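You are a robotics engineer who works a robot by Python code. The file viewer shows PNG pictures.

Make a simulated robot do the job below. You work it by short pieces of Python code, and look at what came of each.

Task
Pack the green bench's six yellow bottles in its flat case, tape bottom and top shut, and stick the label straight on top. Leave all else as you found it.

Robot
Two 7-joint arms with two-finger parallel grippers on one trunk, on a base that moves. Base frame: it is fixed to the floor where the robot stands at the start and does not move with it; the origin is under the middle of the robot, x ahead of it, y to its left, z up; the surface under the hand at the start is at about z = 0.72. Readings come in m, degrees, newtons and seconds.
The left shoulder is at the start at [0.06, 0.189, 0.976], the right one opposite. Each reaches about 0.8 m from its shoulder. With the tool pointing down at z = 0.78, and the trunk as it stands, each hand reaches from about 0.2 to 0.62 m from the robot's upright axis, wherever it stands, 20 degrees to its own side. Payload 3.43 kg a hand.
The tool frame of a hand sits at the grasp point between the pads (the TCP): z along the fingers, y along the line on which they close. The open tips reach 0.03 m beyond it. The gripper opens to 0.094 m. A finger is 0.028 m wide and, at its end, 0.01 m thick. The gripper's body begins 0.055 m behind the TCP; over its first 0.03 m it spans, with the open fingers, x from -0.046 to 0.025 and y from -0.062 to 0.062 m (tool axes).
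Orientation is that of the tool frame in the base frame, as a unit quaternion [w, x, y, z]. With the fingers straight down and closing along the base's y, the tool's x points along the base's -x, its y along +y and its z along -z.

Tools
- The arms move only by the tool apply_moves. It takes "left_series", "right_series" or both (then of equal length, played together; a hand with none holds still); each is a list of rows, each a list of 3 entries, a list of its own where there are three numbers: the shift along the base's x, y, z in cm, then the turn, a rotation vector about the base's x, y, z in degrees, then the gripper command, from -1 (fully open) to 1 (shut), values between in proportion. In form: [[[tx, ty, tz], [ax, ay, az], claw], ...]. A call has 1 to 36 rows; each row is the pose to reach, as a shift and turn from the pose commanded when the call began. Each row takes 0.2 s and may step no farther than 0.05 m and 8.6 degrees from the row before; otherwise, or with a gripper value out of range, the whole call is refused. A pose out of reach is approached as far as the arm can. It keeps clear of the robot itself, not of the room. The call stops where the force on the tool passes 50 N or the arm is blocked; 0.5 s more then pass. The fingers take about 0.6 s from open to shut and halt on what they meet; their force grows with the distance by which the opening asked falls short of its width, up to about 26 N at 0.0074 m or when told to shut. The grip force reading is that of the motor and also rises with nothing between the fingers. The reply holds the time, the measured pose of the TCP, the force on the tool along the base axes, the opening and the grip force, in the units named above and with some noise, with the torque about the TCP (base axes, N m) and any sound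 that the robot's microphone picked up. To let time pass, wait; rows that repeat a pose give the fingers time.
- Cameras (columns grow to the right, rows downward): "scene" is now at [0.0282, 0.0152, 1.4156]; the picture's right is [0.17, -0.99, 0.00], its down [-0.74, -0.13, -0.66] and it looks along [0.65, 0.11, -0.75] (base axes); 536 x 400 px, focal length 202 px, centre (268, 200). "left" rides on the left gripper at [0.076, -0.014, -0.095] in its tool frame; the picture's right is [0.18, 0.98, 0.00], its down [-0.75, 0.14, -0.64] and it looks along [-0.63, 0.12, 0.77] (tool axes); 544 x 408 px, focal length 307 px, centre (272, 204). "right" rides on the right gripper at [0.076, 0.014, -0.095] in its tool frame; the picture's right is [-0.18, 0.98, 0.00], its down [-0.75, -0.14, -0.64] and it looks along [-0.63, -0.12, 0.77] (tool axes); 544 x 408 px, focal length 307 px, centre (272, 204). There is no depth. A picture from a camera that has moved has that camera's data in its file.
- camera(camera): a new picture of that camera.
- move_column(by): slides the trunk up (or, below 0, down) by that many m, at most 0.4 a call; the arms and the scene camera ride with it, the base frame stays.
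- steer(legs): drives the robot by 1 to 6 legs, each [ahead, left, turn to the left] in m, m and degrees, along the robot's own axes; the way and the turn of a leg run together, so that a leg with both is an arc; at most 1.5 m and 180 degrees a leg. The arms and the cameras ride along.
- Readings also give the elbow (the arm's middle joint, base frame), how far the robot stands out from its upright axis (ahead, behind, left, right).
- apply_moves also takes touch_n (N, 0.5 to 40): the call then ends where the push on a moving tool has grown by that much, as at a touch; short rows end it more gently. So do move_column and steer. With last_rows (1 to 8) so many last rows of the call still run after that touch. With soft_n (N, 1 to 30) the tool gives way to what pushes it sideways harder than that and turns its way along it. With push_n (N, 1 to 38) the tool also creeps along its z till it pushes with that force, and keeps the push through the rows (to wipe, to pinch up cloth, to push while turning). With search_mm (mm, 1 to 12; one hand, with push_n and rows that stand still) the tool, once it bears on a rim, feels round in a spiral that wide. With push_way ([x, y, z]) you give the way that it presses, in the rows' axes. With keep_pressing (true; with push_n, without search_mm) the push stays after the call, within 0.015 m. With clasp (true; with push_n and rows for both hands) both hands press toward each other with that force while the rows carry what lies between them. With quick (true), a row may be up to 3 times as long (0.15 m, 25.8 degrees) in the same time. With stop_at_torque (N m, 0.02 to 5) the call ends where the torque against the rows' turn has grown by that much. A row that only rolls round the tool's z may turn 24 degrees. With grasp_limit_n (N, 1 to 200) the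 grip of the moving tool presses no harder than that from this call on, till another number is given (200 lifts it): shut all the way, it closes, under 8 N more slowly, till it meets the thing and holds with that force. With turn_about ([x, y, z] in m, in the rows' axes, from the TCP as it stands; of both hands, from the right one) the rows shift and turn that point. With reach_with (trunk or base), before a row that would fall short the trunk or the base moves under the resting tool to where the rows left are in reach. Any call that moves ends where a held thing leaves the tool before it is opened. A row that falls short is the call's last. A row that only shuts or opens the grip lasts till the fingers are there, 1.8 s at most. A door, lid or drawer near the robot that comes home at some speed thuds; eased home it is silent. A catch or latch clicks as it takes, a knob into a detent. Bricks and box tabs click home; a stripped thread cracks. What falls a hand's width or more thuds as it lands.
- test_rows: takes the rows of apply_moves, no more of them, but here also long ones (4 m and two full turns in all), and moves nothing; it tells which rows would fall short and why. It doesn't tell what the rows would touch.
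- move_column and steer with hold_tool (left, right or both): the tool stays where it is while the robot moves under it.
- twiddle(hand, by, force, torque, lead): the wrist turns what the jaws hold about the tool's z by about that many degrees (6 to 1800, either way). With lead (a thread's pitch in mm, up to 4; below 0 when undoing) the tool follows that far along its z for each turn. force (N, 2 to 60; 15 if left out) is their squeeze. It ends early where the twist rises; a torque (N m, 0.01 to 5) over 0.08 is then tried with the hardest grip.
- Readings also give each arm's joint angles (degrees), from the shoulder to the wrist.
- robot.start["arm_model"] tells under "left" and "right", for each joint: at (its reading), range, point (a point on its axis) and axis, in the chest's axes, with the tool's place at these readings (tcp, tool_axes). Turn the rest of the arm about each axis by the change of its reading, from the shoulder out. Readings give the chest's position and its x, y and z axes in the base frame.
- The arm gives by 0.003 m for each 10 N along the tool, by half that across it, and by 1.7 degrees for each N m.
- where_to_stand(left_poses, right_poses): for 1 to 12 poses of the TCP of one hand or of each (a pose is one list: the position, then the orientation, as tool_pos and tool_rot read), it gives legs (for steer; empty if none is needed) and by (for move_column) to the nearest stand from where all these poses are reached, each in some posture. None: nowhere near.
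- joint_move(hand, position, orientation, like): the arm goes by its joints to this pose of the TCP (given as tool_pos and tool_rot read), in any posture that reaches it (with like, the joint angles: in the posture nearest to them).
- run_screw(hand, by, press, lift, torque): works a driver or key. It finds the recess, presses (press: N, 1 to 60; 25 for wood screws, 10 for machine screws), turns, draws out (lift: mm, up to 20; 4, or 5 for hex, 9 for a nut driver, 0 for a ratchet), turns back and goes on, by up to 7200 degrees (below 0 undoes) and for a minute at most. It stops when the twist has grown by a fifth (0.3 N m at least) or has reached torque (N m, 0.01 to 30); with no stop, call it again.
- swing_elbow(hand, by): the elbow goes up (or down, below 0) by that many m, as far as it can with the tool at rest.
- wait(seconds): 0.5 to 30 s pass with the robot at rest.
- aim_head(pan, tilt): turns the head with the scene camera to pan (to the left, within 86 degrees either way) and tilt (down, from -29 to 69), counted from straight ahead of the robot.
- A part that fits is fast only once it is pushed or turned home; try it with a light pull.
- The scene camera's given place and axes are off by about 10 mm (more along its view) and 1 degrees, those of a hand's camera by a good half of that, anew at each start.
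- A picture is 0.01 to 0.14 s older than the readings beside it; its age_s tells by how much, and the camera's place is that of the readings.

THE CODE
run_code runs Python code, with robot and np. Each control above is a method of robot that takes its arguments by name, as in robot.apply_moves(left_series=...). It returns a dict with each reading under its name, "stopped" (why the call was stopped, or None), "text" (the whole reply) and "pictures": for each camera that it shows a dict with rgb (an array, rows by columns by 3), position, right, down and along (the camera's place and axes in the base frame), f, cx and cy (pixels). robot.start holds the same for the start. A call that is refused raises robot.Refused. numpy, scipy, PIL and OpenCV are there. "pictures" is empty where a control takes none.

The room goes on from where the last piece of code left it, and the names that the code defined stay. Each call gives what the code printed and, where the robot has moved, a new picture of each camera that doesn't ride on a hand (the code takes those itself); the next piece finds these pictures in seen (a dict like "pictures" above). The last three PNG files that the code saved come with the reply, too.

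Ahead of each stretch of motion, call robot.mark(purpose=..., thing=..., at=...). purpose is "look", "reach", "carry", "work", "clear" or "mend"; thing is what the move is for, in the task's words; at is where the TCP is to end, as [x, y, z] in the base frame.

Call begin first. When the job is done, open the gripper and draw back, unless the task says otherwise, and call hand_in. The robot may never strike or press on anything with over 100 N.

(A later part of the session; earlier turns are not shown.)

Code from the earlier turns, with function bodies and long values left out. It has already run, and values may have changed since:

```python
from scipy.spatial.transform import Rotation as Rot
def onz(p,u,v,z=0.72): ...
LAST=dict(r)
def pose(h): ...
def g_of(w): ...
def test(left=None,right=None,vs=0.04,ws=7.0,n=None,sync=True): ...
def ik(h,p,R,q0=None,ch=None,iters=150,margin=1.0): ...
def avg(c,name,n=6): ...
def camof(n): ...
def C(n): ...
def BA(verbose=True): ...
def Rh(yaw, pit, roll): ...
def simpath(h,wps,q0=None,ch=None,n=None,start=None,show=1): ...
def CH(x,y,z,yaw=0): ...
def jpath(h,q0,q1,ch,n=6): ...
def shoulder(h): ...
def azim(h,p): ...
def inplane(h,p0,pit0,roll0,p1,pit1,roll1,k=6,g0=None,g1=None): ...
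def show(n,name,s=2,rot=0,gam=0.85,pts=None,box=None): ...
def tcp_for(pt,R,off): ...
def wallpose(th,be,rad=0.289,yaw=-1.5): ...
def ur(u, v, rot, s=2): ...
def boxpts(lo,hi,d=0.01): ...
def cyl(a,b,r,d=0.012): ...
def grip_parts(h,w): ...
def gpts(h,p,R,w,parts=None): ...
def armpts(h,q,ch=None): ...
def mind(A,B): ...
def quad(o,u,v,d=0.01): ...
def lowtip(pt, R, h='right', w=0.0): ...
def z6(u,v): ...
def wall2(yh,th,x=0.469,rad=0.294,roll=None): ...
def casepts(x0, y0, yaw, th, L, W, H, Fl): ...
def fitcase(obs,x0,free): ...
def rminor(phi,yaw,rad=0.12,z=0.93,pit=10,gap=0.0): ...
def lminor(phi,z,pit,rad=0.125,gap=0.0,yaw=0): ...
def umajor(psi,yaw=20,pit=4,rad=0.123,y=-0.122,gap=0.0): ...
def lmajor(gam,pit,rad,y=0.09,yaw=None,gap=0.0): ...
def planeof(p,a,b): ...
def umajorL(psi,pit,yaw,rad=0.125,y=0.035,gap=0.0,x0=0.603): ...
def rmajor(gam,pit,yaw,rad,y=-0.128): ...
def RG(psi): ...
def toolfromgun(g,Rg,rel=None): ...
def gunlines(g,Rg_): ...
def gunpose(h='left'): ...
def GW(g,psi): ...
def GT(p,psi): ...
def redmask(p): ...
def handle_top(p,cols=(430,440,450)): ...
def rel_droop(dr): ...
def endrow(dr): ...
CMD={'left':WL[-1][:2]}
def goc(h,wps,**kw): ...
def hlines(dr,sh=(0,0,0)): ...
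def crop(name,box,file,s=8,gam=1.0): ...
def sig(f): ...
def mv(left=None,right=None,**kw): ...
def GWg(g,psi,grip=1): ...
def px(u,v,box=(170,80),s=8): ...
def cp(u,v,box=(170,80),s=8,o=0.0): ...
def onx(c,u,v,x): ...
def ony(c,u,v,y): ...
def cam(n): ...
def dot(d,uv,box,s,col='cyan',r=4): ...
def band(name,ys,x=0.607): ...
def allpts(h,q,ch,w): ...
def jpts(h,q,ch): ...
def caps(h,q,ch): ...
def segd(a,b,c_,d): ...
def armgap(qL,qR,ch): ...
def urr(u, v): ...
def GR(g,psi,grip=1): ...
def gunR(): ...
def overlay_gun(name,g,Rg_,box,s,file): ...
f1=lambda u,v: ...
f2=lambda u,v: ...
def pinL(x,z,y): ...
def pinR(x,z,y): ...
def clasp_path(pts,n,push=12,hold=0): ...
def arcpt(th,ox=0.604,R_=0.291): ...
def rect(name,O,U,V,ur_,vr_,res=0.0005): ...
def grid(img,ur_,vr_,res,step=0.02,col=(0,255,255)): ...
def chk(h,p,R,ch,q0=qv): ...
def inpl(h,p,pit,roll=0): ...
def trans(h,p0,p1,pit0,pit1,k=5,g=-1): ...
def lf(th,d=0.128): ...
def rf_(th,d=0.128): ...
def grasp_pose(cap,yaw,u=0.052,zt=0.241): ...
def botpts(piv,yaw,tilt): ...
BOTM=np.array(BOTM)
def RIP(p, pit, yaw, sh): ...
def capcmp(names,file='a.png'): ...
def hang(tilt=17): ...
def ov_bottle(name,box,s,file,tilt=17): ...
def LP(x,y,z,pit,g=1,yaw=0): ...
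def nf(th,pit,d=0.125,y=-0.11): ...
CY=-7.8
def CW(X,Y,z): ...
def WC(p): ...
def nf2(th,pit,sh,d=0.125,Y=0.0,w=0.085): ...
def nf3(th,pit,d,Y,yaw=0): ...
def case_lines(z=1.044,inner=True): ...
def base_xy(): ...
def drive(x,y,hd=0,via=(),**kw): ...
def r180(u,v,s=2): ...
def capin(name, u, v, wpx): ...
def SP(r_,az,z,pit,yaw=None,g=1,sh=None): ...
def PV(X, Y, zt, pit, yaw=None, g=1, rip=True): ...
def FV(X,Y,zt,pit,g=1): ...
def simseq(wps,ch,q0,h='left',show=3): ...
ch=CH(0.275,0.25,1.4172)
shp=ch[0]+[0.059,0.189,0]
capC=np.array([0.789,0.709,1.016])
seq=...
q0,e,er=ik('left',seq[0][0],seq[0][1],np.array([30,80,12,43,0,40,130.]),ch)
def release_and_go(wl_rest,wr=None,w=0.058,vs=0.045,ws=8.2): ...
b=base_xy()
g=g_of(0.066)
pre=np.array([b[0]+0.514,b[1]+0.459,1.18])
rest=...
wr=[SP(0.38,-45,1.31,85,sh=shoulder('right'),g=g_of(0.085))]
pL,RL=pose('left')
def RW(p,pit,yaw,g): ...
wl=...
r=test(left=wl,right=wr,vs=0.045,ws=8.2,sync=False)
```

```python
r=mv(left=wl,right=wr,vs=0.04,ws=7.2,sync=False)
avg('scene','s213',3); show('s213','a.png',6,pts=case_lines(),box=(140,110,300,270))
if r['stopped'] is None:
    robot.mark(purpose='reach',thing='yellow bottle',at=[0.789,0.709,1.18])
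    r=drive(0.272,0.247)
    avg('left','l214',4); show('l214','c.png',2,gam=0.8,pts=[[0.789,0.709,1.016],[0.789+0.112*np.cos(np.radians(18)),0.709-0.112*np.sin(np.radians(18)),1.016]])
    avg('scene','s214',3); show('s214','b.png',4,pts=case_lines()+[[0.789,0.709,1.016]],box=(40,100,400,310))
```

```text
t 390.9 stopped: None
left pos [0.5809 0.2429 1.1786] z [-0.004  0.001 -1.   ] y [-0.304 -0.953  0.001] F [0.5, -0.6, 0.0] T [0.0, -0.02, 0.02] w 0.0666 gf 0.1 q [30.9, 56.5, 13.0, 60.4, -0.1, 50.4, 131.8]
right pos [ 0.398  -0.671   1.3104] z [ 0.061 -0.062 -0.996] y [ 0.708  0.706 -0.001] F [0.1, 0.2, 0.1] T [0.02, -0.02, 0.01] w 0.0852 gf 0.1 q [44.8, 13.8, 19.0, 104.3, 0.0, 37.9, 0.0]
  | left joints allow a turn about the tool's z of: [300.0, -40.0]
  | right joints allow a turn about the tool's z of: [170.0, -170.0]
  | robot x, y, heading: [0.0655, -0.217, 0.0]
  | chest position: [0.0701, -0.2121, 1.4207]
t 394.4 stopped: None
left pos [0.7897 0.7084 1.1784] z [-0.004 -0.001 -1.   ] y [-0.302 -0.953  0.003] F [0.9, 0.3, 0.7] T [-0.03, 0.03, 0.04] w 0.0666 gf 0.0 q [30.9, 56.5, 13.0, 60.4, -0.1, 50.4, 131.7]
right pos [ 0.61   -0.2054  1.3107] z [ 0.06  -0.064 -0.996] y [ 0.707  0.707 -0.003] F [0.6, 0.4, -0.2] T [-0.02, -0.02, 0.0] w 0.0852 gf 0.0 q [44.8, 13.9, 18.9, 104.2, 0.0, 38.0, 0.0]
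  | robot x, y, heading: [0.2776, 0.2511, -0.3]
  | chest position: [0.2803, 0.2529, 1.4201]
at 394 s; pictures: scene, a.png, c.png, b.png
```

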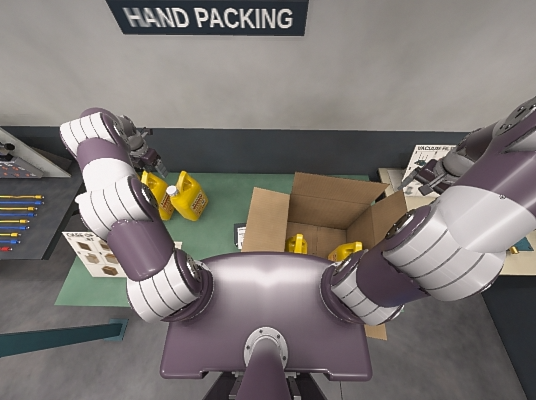

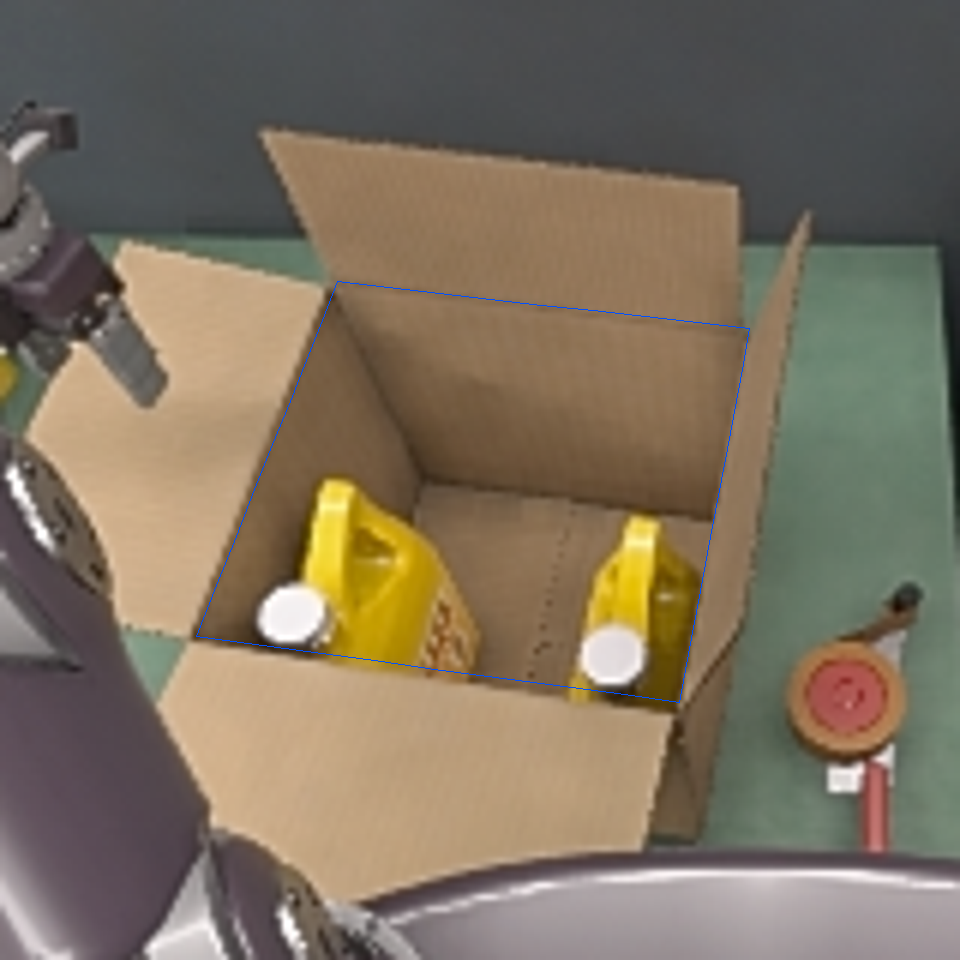

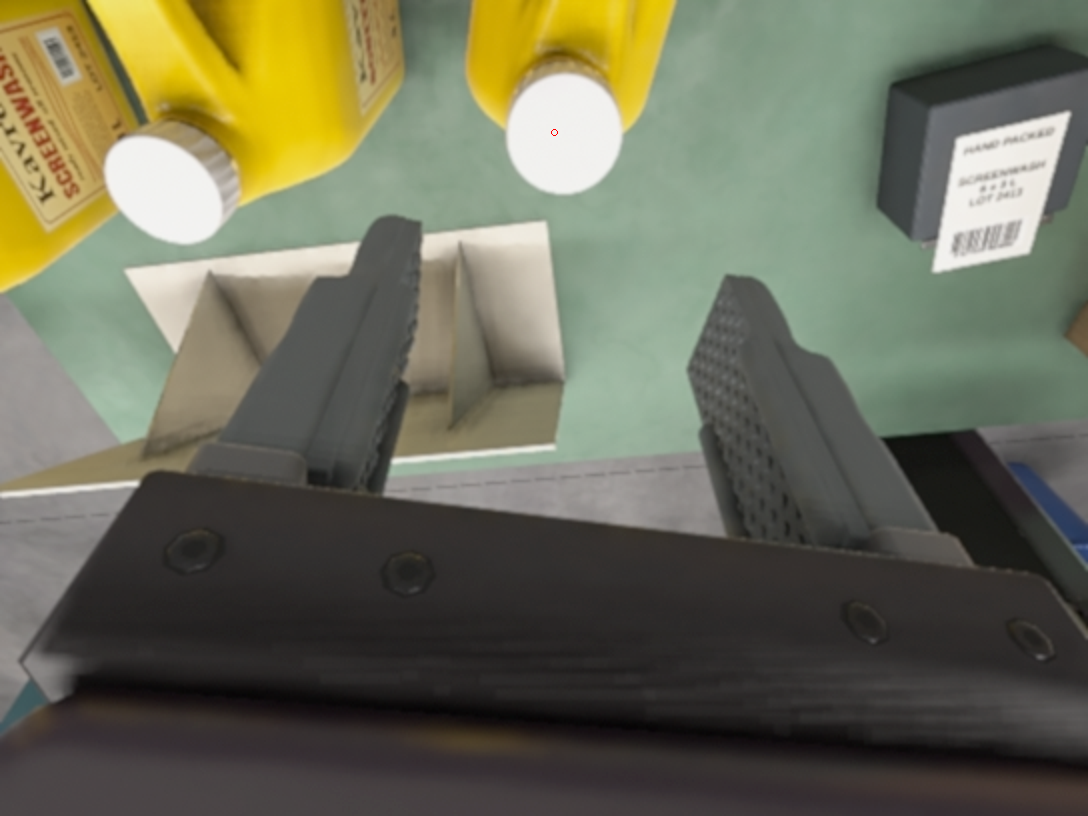

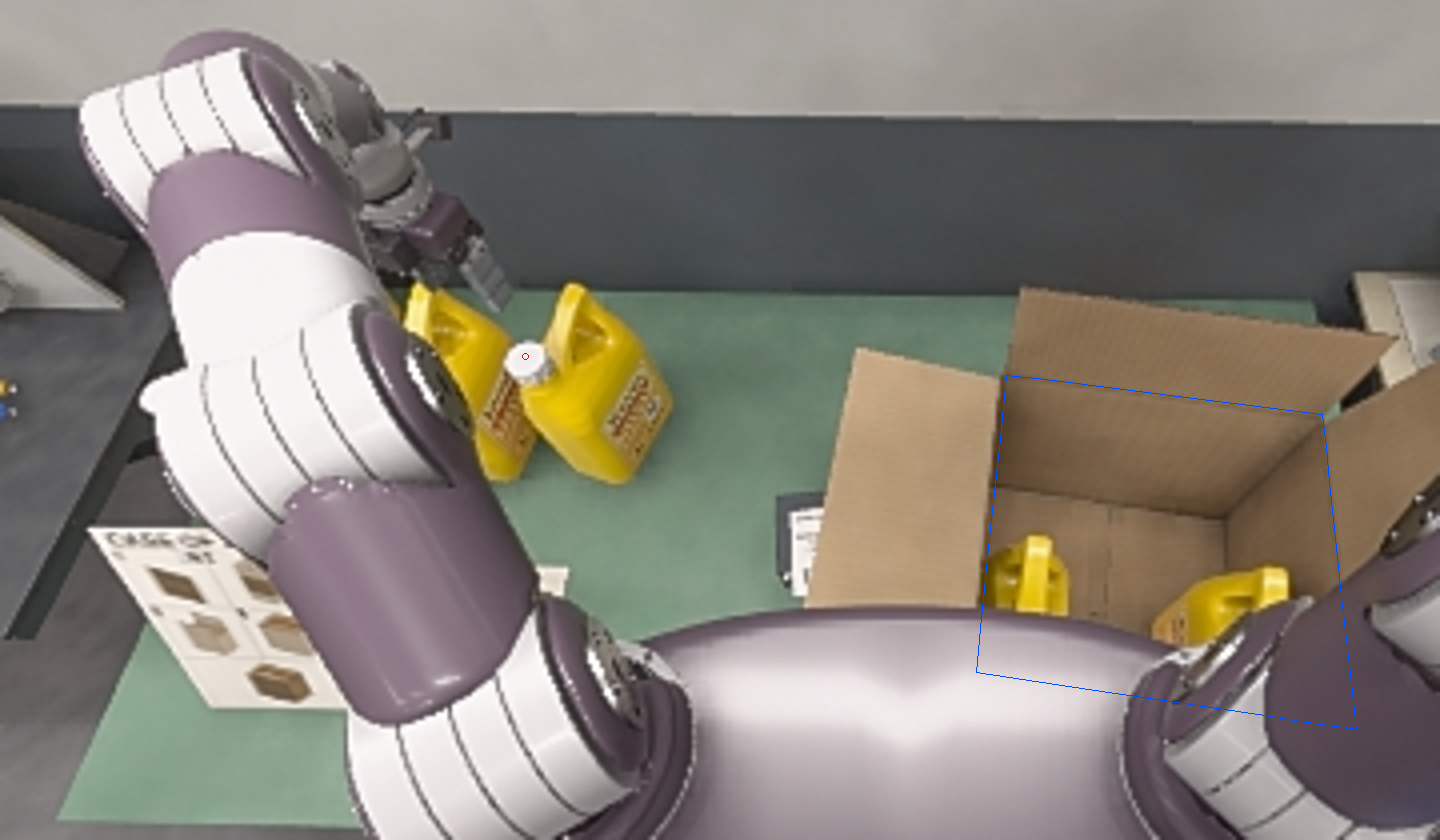

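```python
c=cam('l214'); cap=onz(c,564/2,133/2,1.016); capD=onz(c,163/2,190/2,1.016); print(cap,capD)
s_=cam('s214'); a1=onz(s_,527/4+40,358/4+100,1.016); a2=onz(s_,572/4+40,288/4+100,1.016); yaw=np.degrees(np.arctan2(*(a2-a1)[[1,0]])); print(a1,a2,yaw)
def mgrasp(cap,yaw,zt=0.266):
    R=Rh(yaw+180,90,0); U=np.array([np.cos(np.radians(yaw)),np.sin(np.radians(yaw)),0])
    return np.array([cap[0],cap[1],0.7203+zt+0.03])+0.001*U,R
pg,Rg=mgrasp(cap,(yaw-18)/2)
wl=[(pg+[0,0,0.06],Rg,g_of(0.066)),(pg,Rg,g_of(0.066))]
r=test(left=wl,vs=0.03)
if 'every row' in r['text']:
    robot.mark(purpose='reach',thing='yellow bottle',at=list(pg.round(3)))
    r=mv(left=wl,vs=0.03)
    avg('left','l215',3); show('l215','c.png',2,rot=180,gam=0.9,pts=[cap])
```

```text
[0.7884 0.7053 1.016 ] [0.7872 0.8756 1.016 ]
[0.7872 0.7071 1.016 ] [0.8885 0.675  1.016 ] -17.588564432633923
6 rows: every row is in reach
t 396.7 stopped: None
left pos [0.7884 0.7054 1.0176] z [-0.004  0.001 -1.   ] y [-0.302 -0.953  0.001] F [0.0, -0.1, 1.1] T [0.01, 0.01, -0.03] w 0.0666 gf 0.0 q [30.7, 81.7, 11.7, 43.9, -0.1, 42.8, 132.0]
  | left joints allow a turn about the tool's z of: [300.0, -40.0]
  | robot x, y, heading: [0.2776, 0.2511, -0.3]
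  | chest position: [0.2789, 0.2521, 1.4195]
at 397 s; pictures: scene, c.png
```

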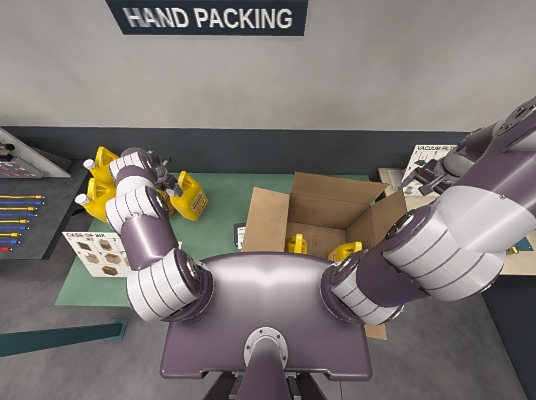

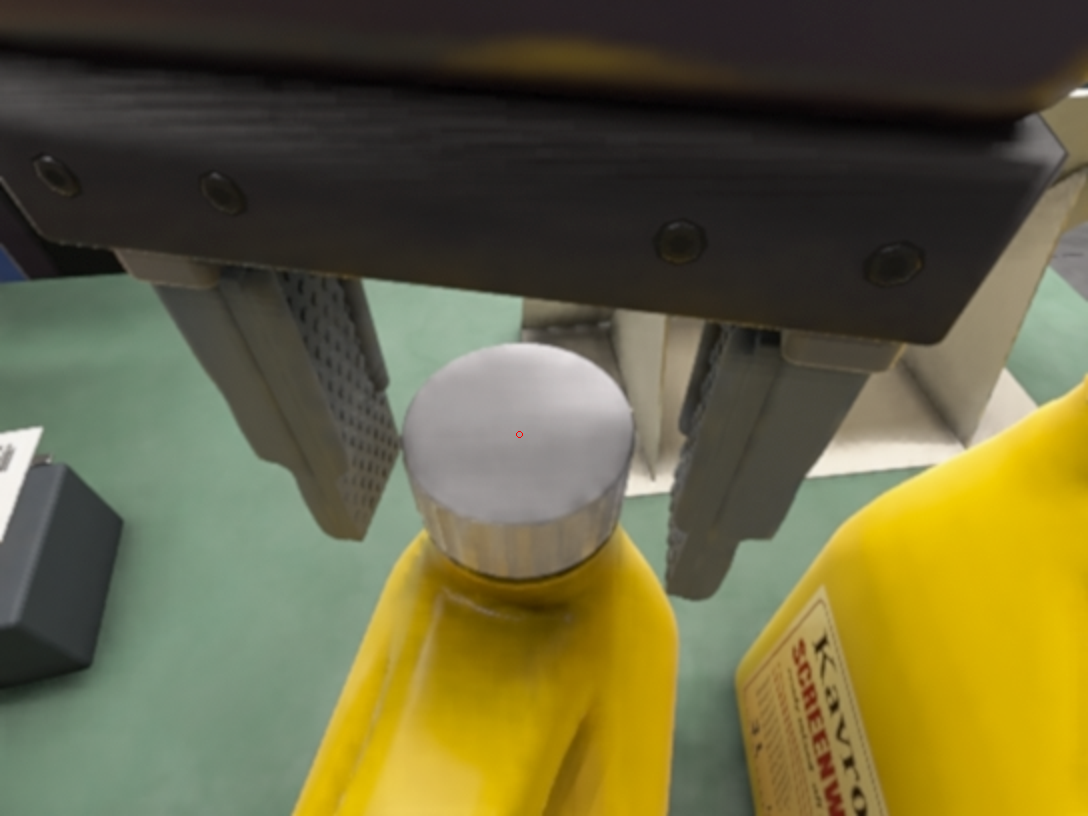

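```python
def close_lift(pg,Rg,U,back=0.004,top=0.075):
    r=mv(left=[(pg+[0,0,-0.001],Rg,g_of(0.056)),(pg+[0,0,-0.001],Rg,1)],n=3,hold=3,quiet=True); print('grip',r['left_gripper_width'],r['left_gripper_force'],r['left_ft_force'])
    robot.mark(purpose='carry',thing='yellow bottle',at=list((pg+[0,0,top]).round(3)))
    return mv(left=[(pg+U*back*0.7+[0,0,0.02],Rg,1),(pg+U*back+[0,0,0.04],Rg,1),(pg+U*back*0.8+[0,0,top],Rg,1)],vs=0.009,hold=1)
def Uv(y): return np.array([np.cos(np.radians(y)),np.sin(np.radians(y)),0])
r=close_lift(pg,Rg,Uv(-18))
avg('left','l216',3); capcmp(['l215','l216'],'b.png')
```

```text
grip 0.0451 25.6 [-0.9, -0.7, 3.4]
t 401.6 stopped: None
left pos [0.7915 0.7033 1.0923] z [-0.003 -0.004 -1.   ] y [-0.308 -0.951  0.004] F [-0.2, 0.6, -30.9] T [0.04, -0.11, 0.0] w 0.0444 gf 23.9 q [30.3, 66.4, 15.1, 55.0, 0.1, 43.4, 131.9]
  | left joints allow a turn about the tool's z of: [300.0, -40.0]
  | robot x, y, heading: [0.2776, 0.2511, -0.3]
  | chest position: [0.2836, 0.2548, 1.4211]
at 402 s; pictures: scene, b.png
```

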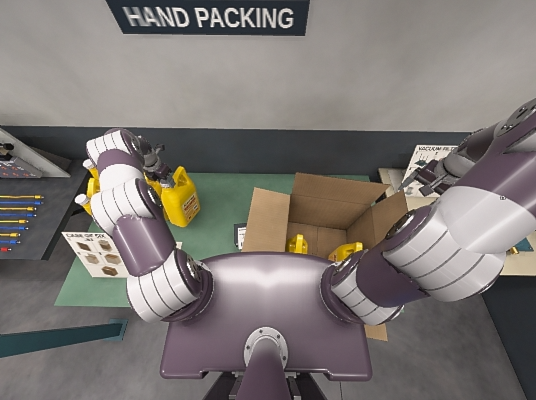

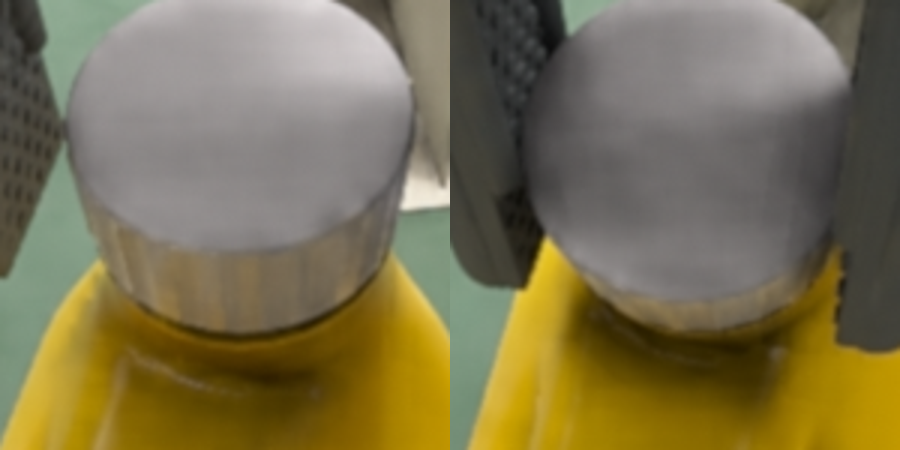

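```python
sh=shoulder('left'); print(sh)
wl=[SP(0.515,28.5,1.15,90,160),SP(0.47,25,1.24,90,138),SP(0.425,19,1.30,90,95),SP(0.39,13,1.335,90,45),SP(0.365,7,1.36,89,2),SP(0.335,-2,1.425,81,CY),SP(0.325,-16,1.44,78,CY)]
wl2=[FV(0.192,0.22,1.44,75),FV(0.195,0.116,1.43,73)]
print([w[0].round(3) for w in wl+wl2])
r=test(left=wl+wl2,vs=0.025,ws=7.2)
r=test(left=wl,vs=0.025,ws=7.2)
```

```text
[0.3434 0.4433 1.4203]
[array([0.796, 0.689, 1.15 ]), array([0.769, 0.642, 1.24 ]), array([0.745, 0.582, 1.3  ]), array([0.723, 0.531, 1.335]), array([0.706, 0.488, 1.36 ]), array([0.678, 0.432, 1.425]), array([0.656, 0.354, 1.44 ]), array([0.619, 0.212, 1.439]), array([0.608, 0.109, 1.429])]
43 rows: every row is in reach
33 rows: every row is in reach
at 402 s; pictures: scene
```

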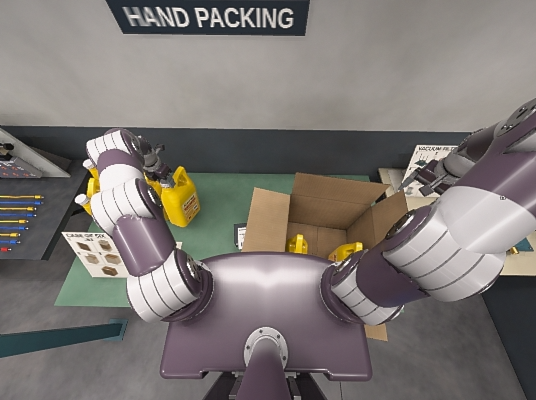

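```python
def hang2(tilt=17,dz=0.008):
    # turned-round bottle: its cap side points along the tool's forward direction
    p,R=pose('left'); piv=p+R.apply([0,0,0.016]); yv=-R.apply([0,1,0])
    xv=np.cross(yv,[0,0,1]); xv/=np.linalg.norm(xv); zv=np.cross(xv,yv)
    Rb=Rot.from_matrix(np.c_[xv,yv,zv])*Rot.from_euler('y',tilt,degrees=True)
    return lambda q: piv+Rb.apply(np.array(q,float)-[0,0,-0.016+dz])
robot.mark(purpose='carry',thing='yellow bottle',at=list(FV(0.296,0.116,1.035,73)[0].round(3)))
r=mv(left=wl,vs=0.025,ws=7.2,hold=1)
avg('left','l217',3); capcmp(['l216','l217'],'b.png')
avg('scene','s217',3); f=hang2(17); show('s217','a.png',4,pts=case_lines()+[f(q) for q in BOTM],box=(120,60,400,290)); show('l217','c.png',2,rot=180,pts=case_lines()+[f(q) for q in BOTM])
print(np.array([WC(f(q)) for q in BOTM[[0,3,4,7,8]]]).round(3))
```

```text
t 409.0 stopped: None
left pos [0.6549 0.3513 1.4402] z [ 0.189 -0.033 -0.981] y [ 0.137  0.991 -0.007] F [-0.3, 1.2, -31.2] T [0.15, 0.19, 0.02] w 0.0444 gf 24.5 q [-16.6, -6.5, 10.8, 112.5, -1.9, 52.1, 10.0]
  | left joints allow a turn about the tool's z of: [180.0, -160.0]
  | robot x, y, heading: [0.2776, 0.251, -0.3]
  | chest position: [0.2819, 0.2507, 1.4185]
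[[0.101 0.363 1.401]
 [0.315 0.326 1.161]
 [0.316 0.396 1.161]
 [0.172 0.396 1.117]
 [0.172 0.326 1.117]]
at 410 s; pictures: scene, b.png, a.png, c.png
```

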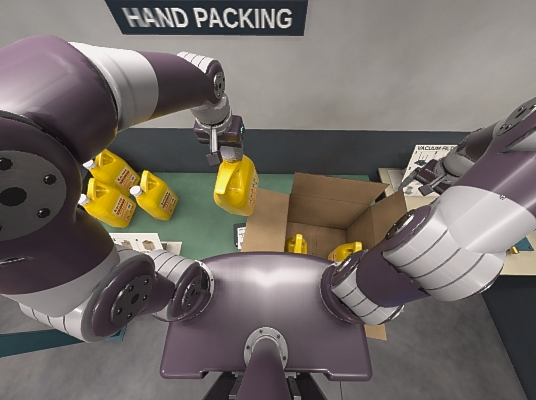

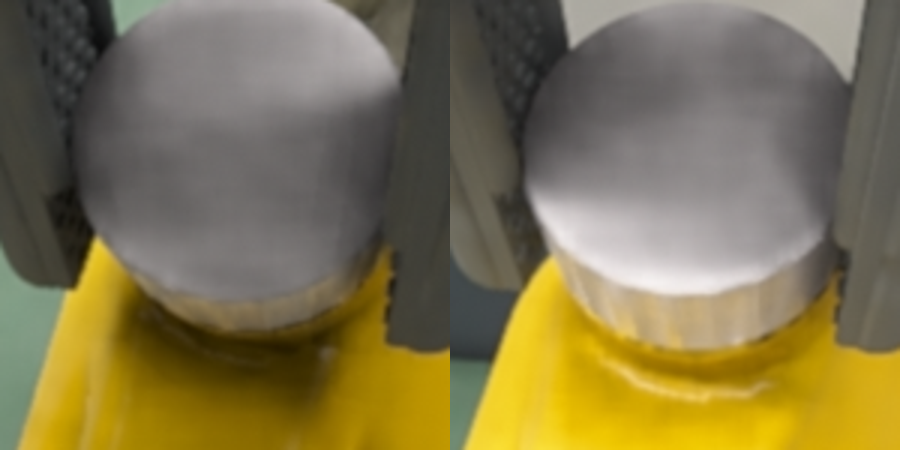

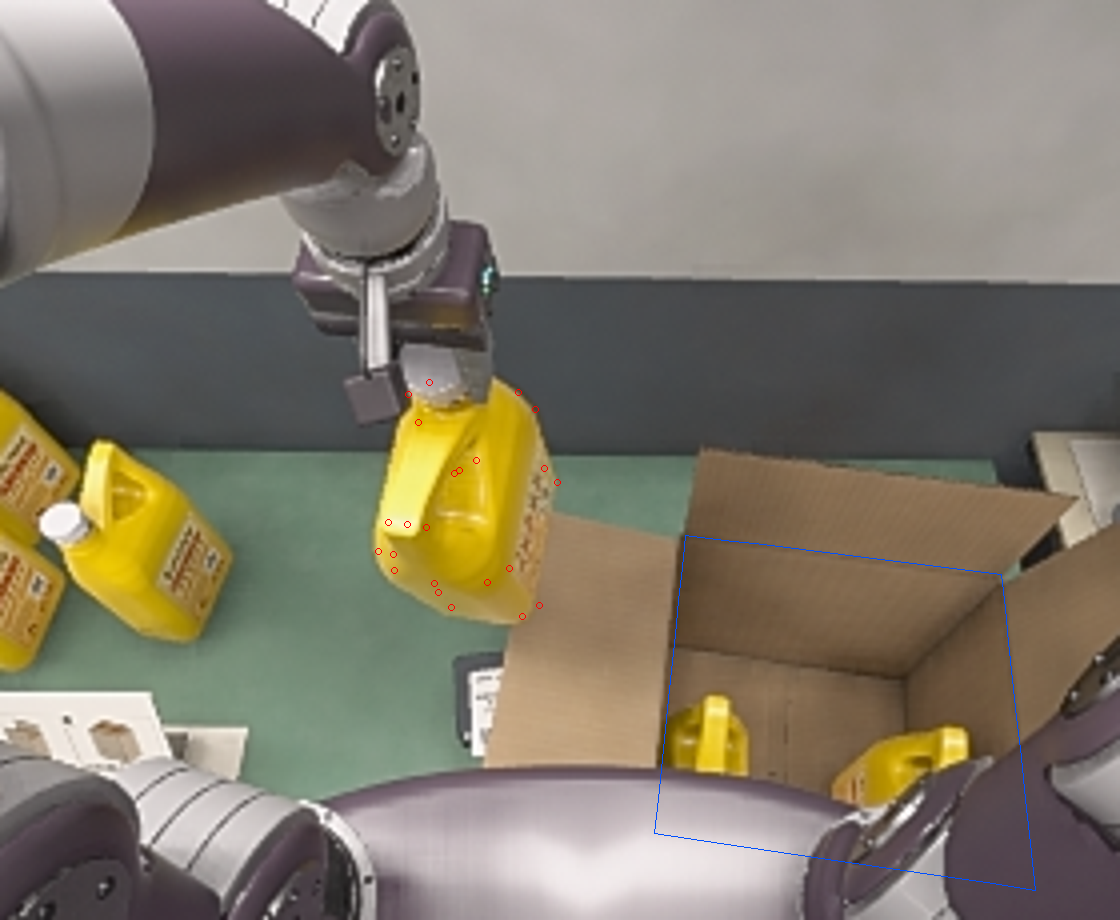

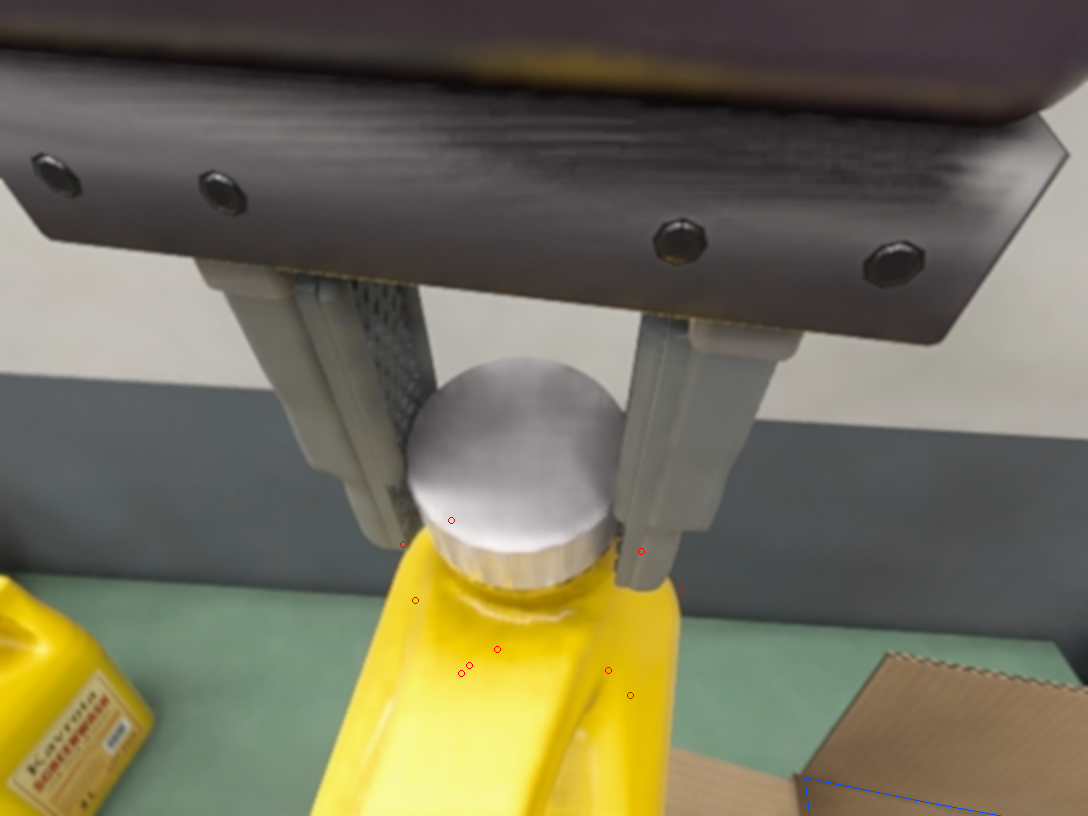

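```python
Y=0.116
wl=[FV(0.192,0.23,1.442,75),FV(0.196,Y+0.012,1.43,73),FV(0.205,Y,1.40,73),FV(0.213,Y,1.372,73)]
wl2=[FV(0.228,Y,1.353,73),FV(0.26,Y,1.335,73),FV(0.285,Y,1.315,73),FV(0.290,Y,1.28,73)]
r=test(left=wl+wl2+[FV(0.290,Y,1.03,73)],vs=0.025)
if 'every row' in r['text']:
    r=mv(left=wl,vs=0.024,quiet=True); print(r['left_ft_force'],r['stopped'],WC(pose('left')[0]).round(4))
    if r['stopped'] is None and np.linalg.norm(r['left_ft_force'][:2])<3 and r['left_ft_force'][2]<-27:
        r=mv(left=wl2,vs=0.013,hold=1); print(WC(pose('left')[0]).round(4))
avg('left','l218',3); capcmp(['l217','l218'],'b.png')
avg('scene','s218',3); f=hang2(2); show('s218','a.png',5,pts=case_lines()+[f(q) for q in BOTM],box=(220,110,420,290)); show('l218','c.png',2,rot=180,pts=case_lines()+[f(q) for q in BOTM])
```

```text
28 rows: every row is in reach
[0.3, 0.3, -30.9] None [0.2063 0.1118 1.3722]
t 416.0 stopped: None
left pos [0.6995 0.0927 1.2788] z [ 0.293 -0.04  -0.955] y [0.135 0.991 0.   ] F [-5.5, 1.1, -29.7] T [0.02, 0.15, -0.07] w 0.0444 gf 24.0 q [-48.2, 31.7, 17.3, 83.3, -19.0, 35.9, 54.8]
  | left joints allow a turn about the tool's z of: [220.0, -120.0]
  | robot x, y, heading: [0.2776, 0.2511, -0.3]
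  | chest position: [0.281, 0.2485, 1.4204]
[0.2828 0.1126 1.2788]
at 416 s; pictures: scene, b.png, a.png, c.png
```

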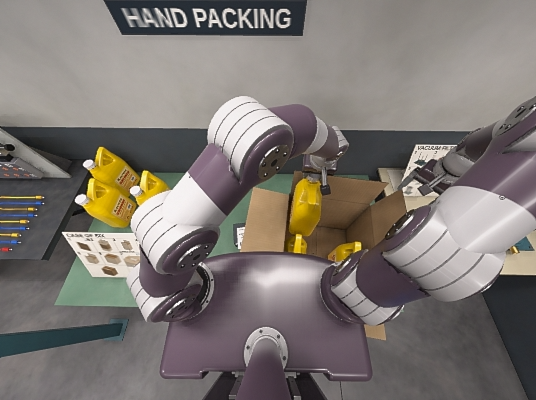

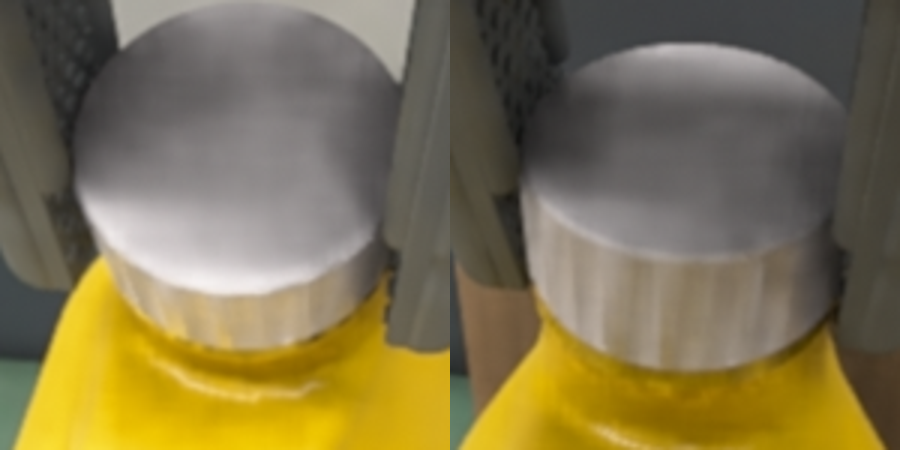

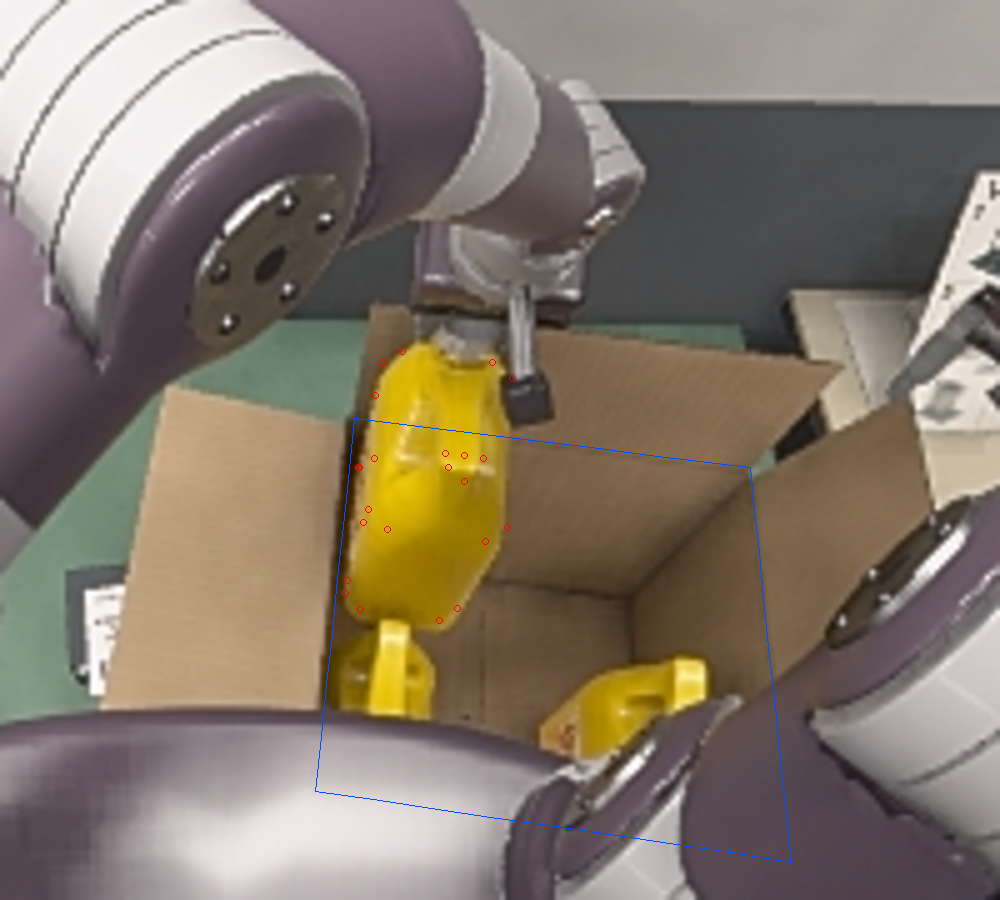

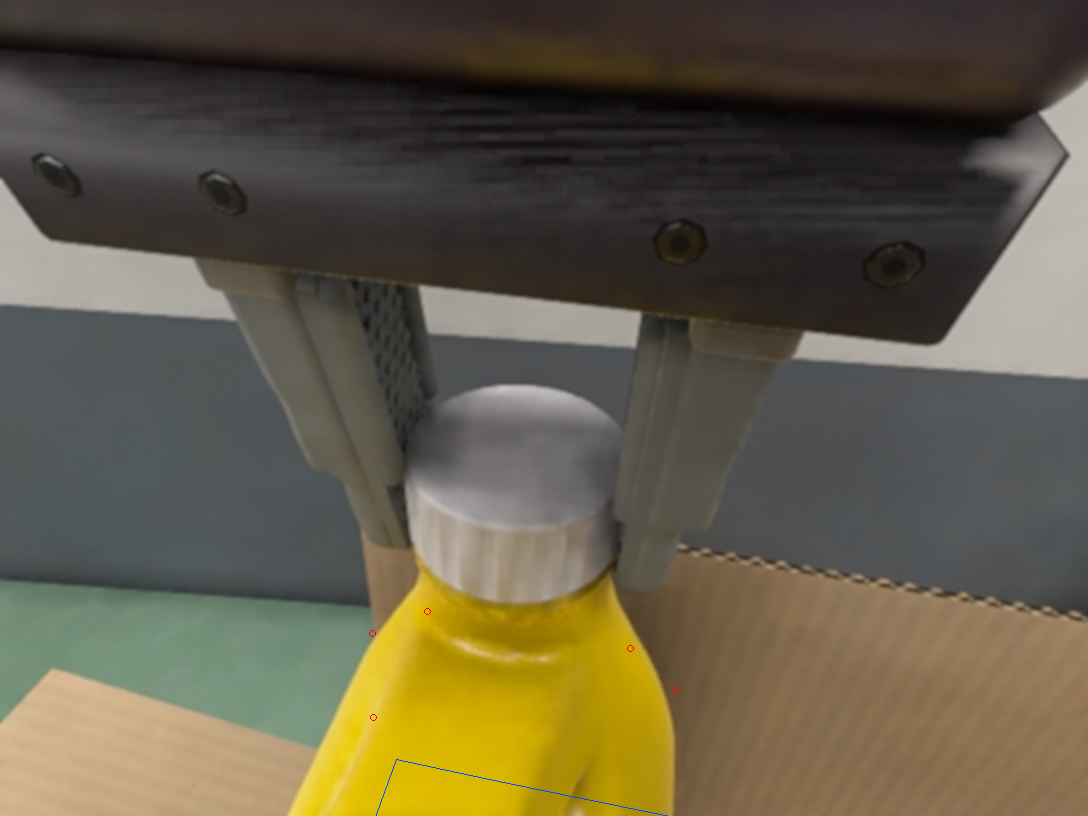

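```python
Y=0.1195
r=mv(left=[FV(0.294,Y,1.22,73),FV(0.295,Y,1.052,73)],vs=0.018); print(WC(pose('left')[0]).round(4))
if r['stopped'] is None and r['left_ft_force'][2]<-22:
    r=mv(left=[FV(0.296,Y,1.018,73)],n=7,touch_n=18); print(WC(pose('left')[0]).round(4))
avg('left','l219',3); 
avg('scene','s219',3); f=hang2(0); show('s219','a.png',5,pts=case_lines()+[f(q) for q in BOTM],box=(220,110,420,290)); show('l219','c.png',2,rot=180,pts=case_lines()+[f(q) for q in BOTM])
```

```text
t 417.8 stopped: stopped in row 8 (left hand): the force on the tool passed its limit at 66 N (the readings are from after the stop); the commanded pose is now the measured one
left pos [0.7101 0.0873 1.2117] z [ 0.326 -0.056 -0.944] y [ 0.139  0.99  -0.011] F [-5.2, 1.6, -18.4] T [0.11, 0.16, -0.04] w 0.0445 gf 23.9 q [-48.0, 40.6, 17.7, 82.5, -27.5, 26.3, 63.8]
  | left joints allow a turn about the tool's z of: [230.0, -110.0]
  | robot x, y, heading: [0.2775, 0.2511, -0.3]
  | chest position: [0.2799, 0.2485, 1.4191]
  | stops so far: 1, the hardest at 66 N
  | stopped in row 8 (left hand): the force on the tool passed its limit at 66 N (the readings are from after the stop); the commanded pose is now the measured one
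[0.2941 0.1087 1.2117]
at 418 s; hardest force stop 66 N; pictures: scene, a.png, c.png
```

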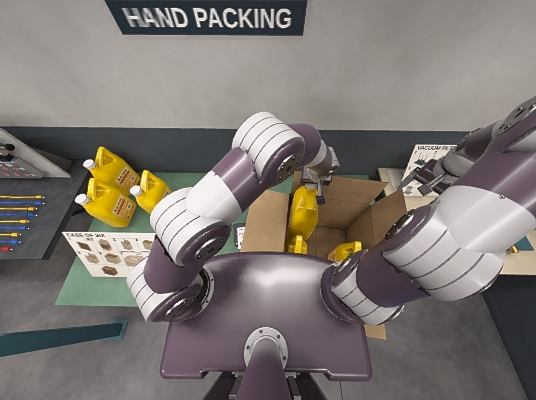

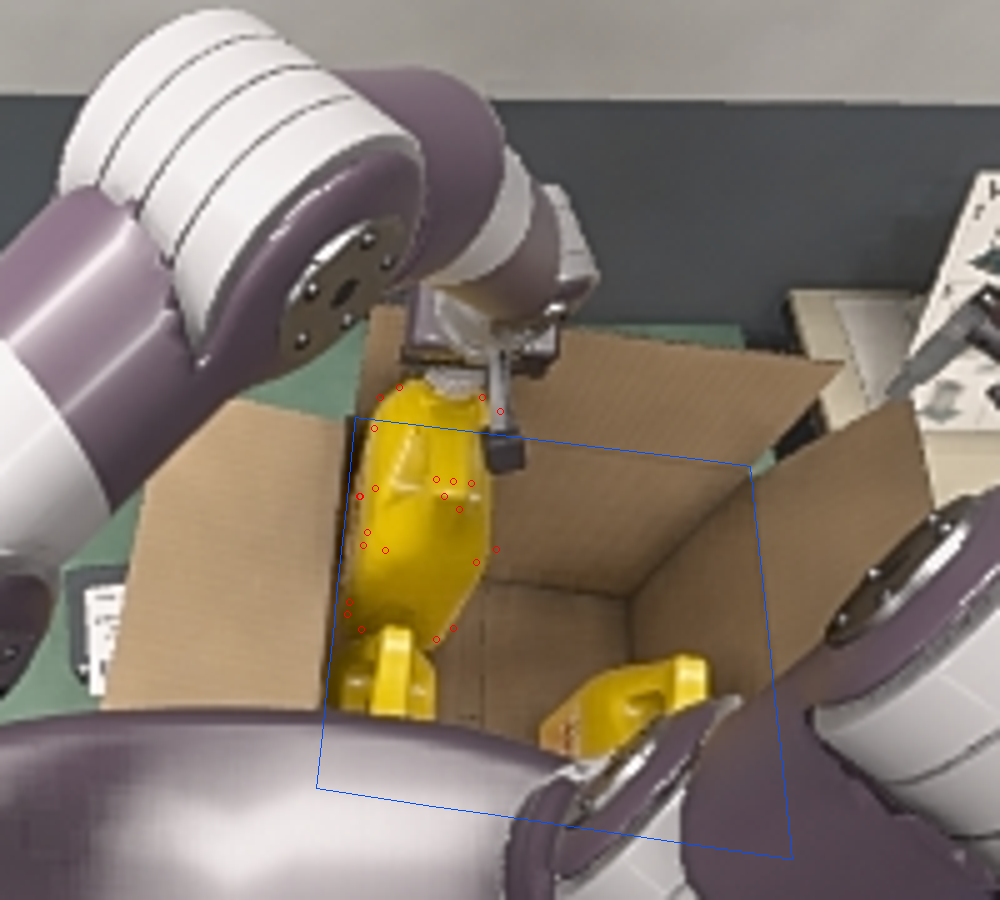

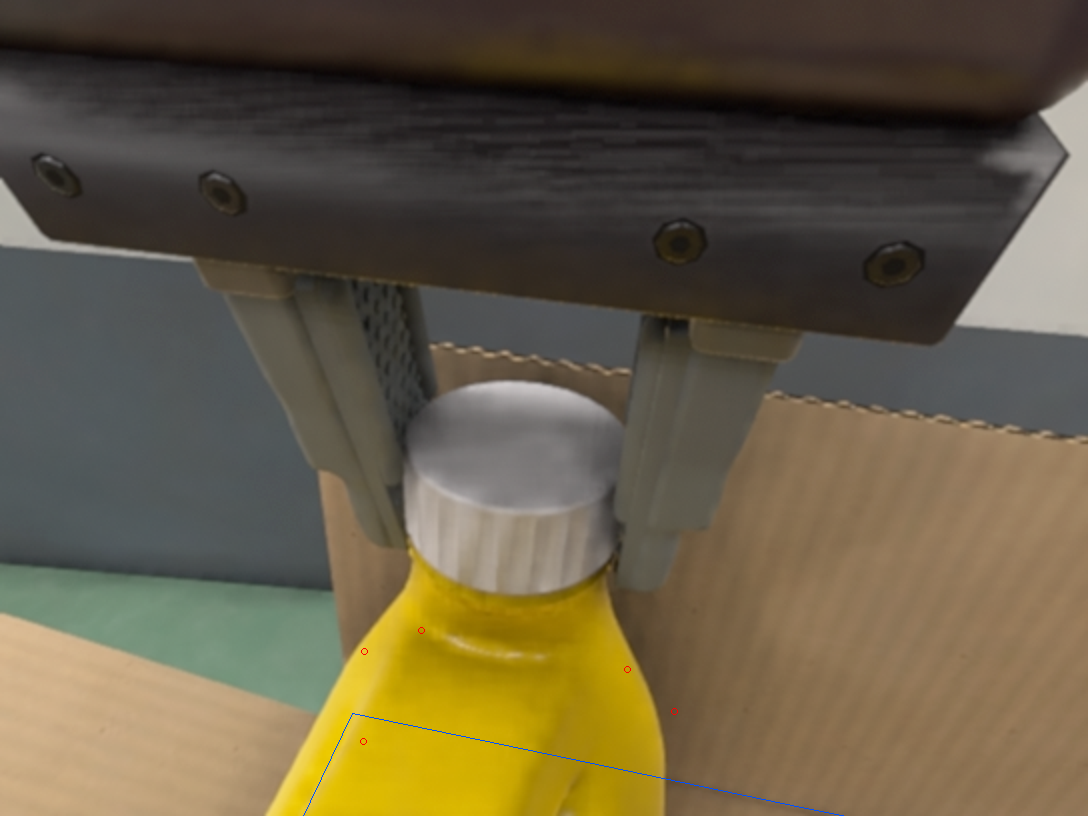

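```python
print(WC(onz(cam('l211'),*r180(245,705),0.735)).round(4),WC(onz(cam('l212'),*r180(288,580),0.735)).round(4))
print('far floor',[WC(onz(cam('l211'),*r180(u,v),0.728)).round(4) for u,v in ((238,487),(345,503))])
avg('scene','s220',8); avg('right','r220',4)
crop('s220',(270,215,375,265),'a.png',12,0.8); crop('s213',(165,180,275,235),'b.png',12,0.8); show('r220','c.png',2)
print(LAST['text'])
```

```text
[0.1578 0.0753 0.735 ] [0.1498 0.0713 0.735 ]
far floor [array([0.3253, 0.1765, 0.728 ]), array([0.327 , 0.0792, 0.728 ])]
t: 417.8
left_tool_pos: [0.7101, 0.0873, 1.2117]
left_tool_rot: [0.167, 0.068, 0.984, -0.017]
left_ft_force: [-5.2, 1.6, -18.4]
left_wrist_torque: [0.11, 0.16, -0.04]
left_gripper_width: 0.0445
left_gripper_force: 23.9
left_joint angles: [-48.0, 40.6, 17.7, 82.5, -27.5, 26.3, 63.8]
left_elbow: [0.5086, 0.2505, 1.5913]
right_tool_pos: [0.6088, -0.2071, 1.3081]
right_tool_rot: [0.04, 0.382, 0.923, -0.017]
right_ft_force: [0.1, 0.0, 0.6]
right_wrist_torque: [0.02, 0.04, 0.0]
right_gripper_width: 0.0852
right_gripper_force: 0.0
right_joint angles: [44.6, 13.8, 19.0, 104.2, -0.1, 37.9, 0.3]
right_elbow: [0.4446, -0.0473, 1.6914]
left joints allow a turn about the tool's z of: [230.0, -110.0]
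trunk travel left (down, up): [-0.994, -0.004]
robot x, y, heading: [0.2775, 0.2511, -0.3]
stands out: [0.458, 0.244, 0.279, 0.51]
chest position: [0.2799, 0.2485, 1.4191]
chest axes: [[1.0, -0.0031, -0.001], [0.0031, 1.0, 0.0015], [0.001, -0.0015, 1.0]]
head pan, tilt: [0.1, 62.1]
stops so far: 1, the hardest at 66 N
stopped in row 8 (left hand): the force on the tool passed its limit at 66 N (the readings are from after the stop); the commanded pose is now the measured one
at 418 s; pictures: a.png, b.png, c.png
```

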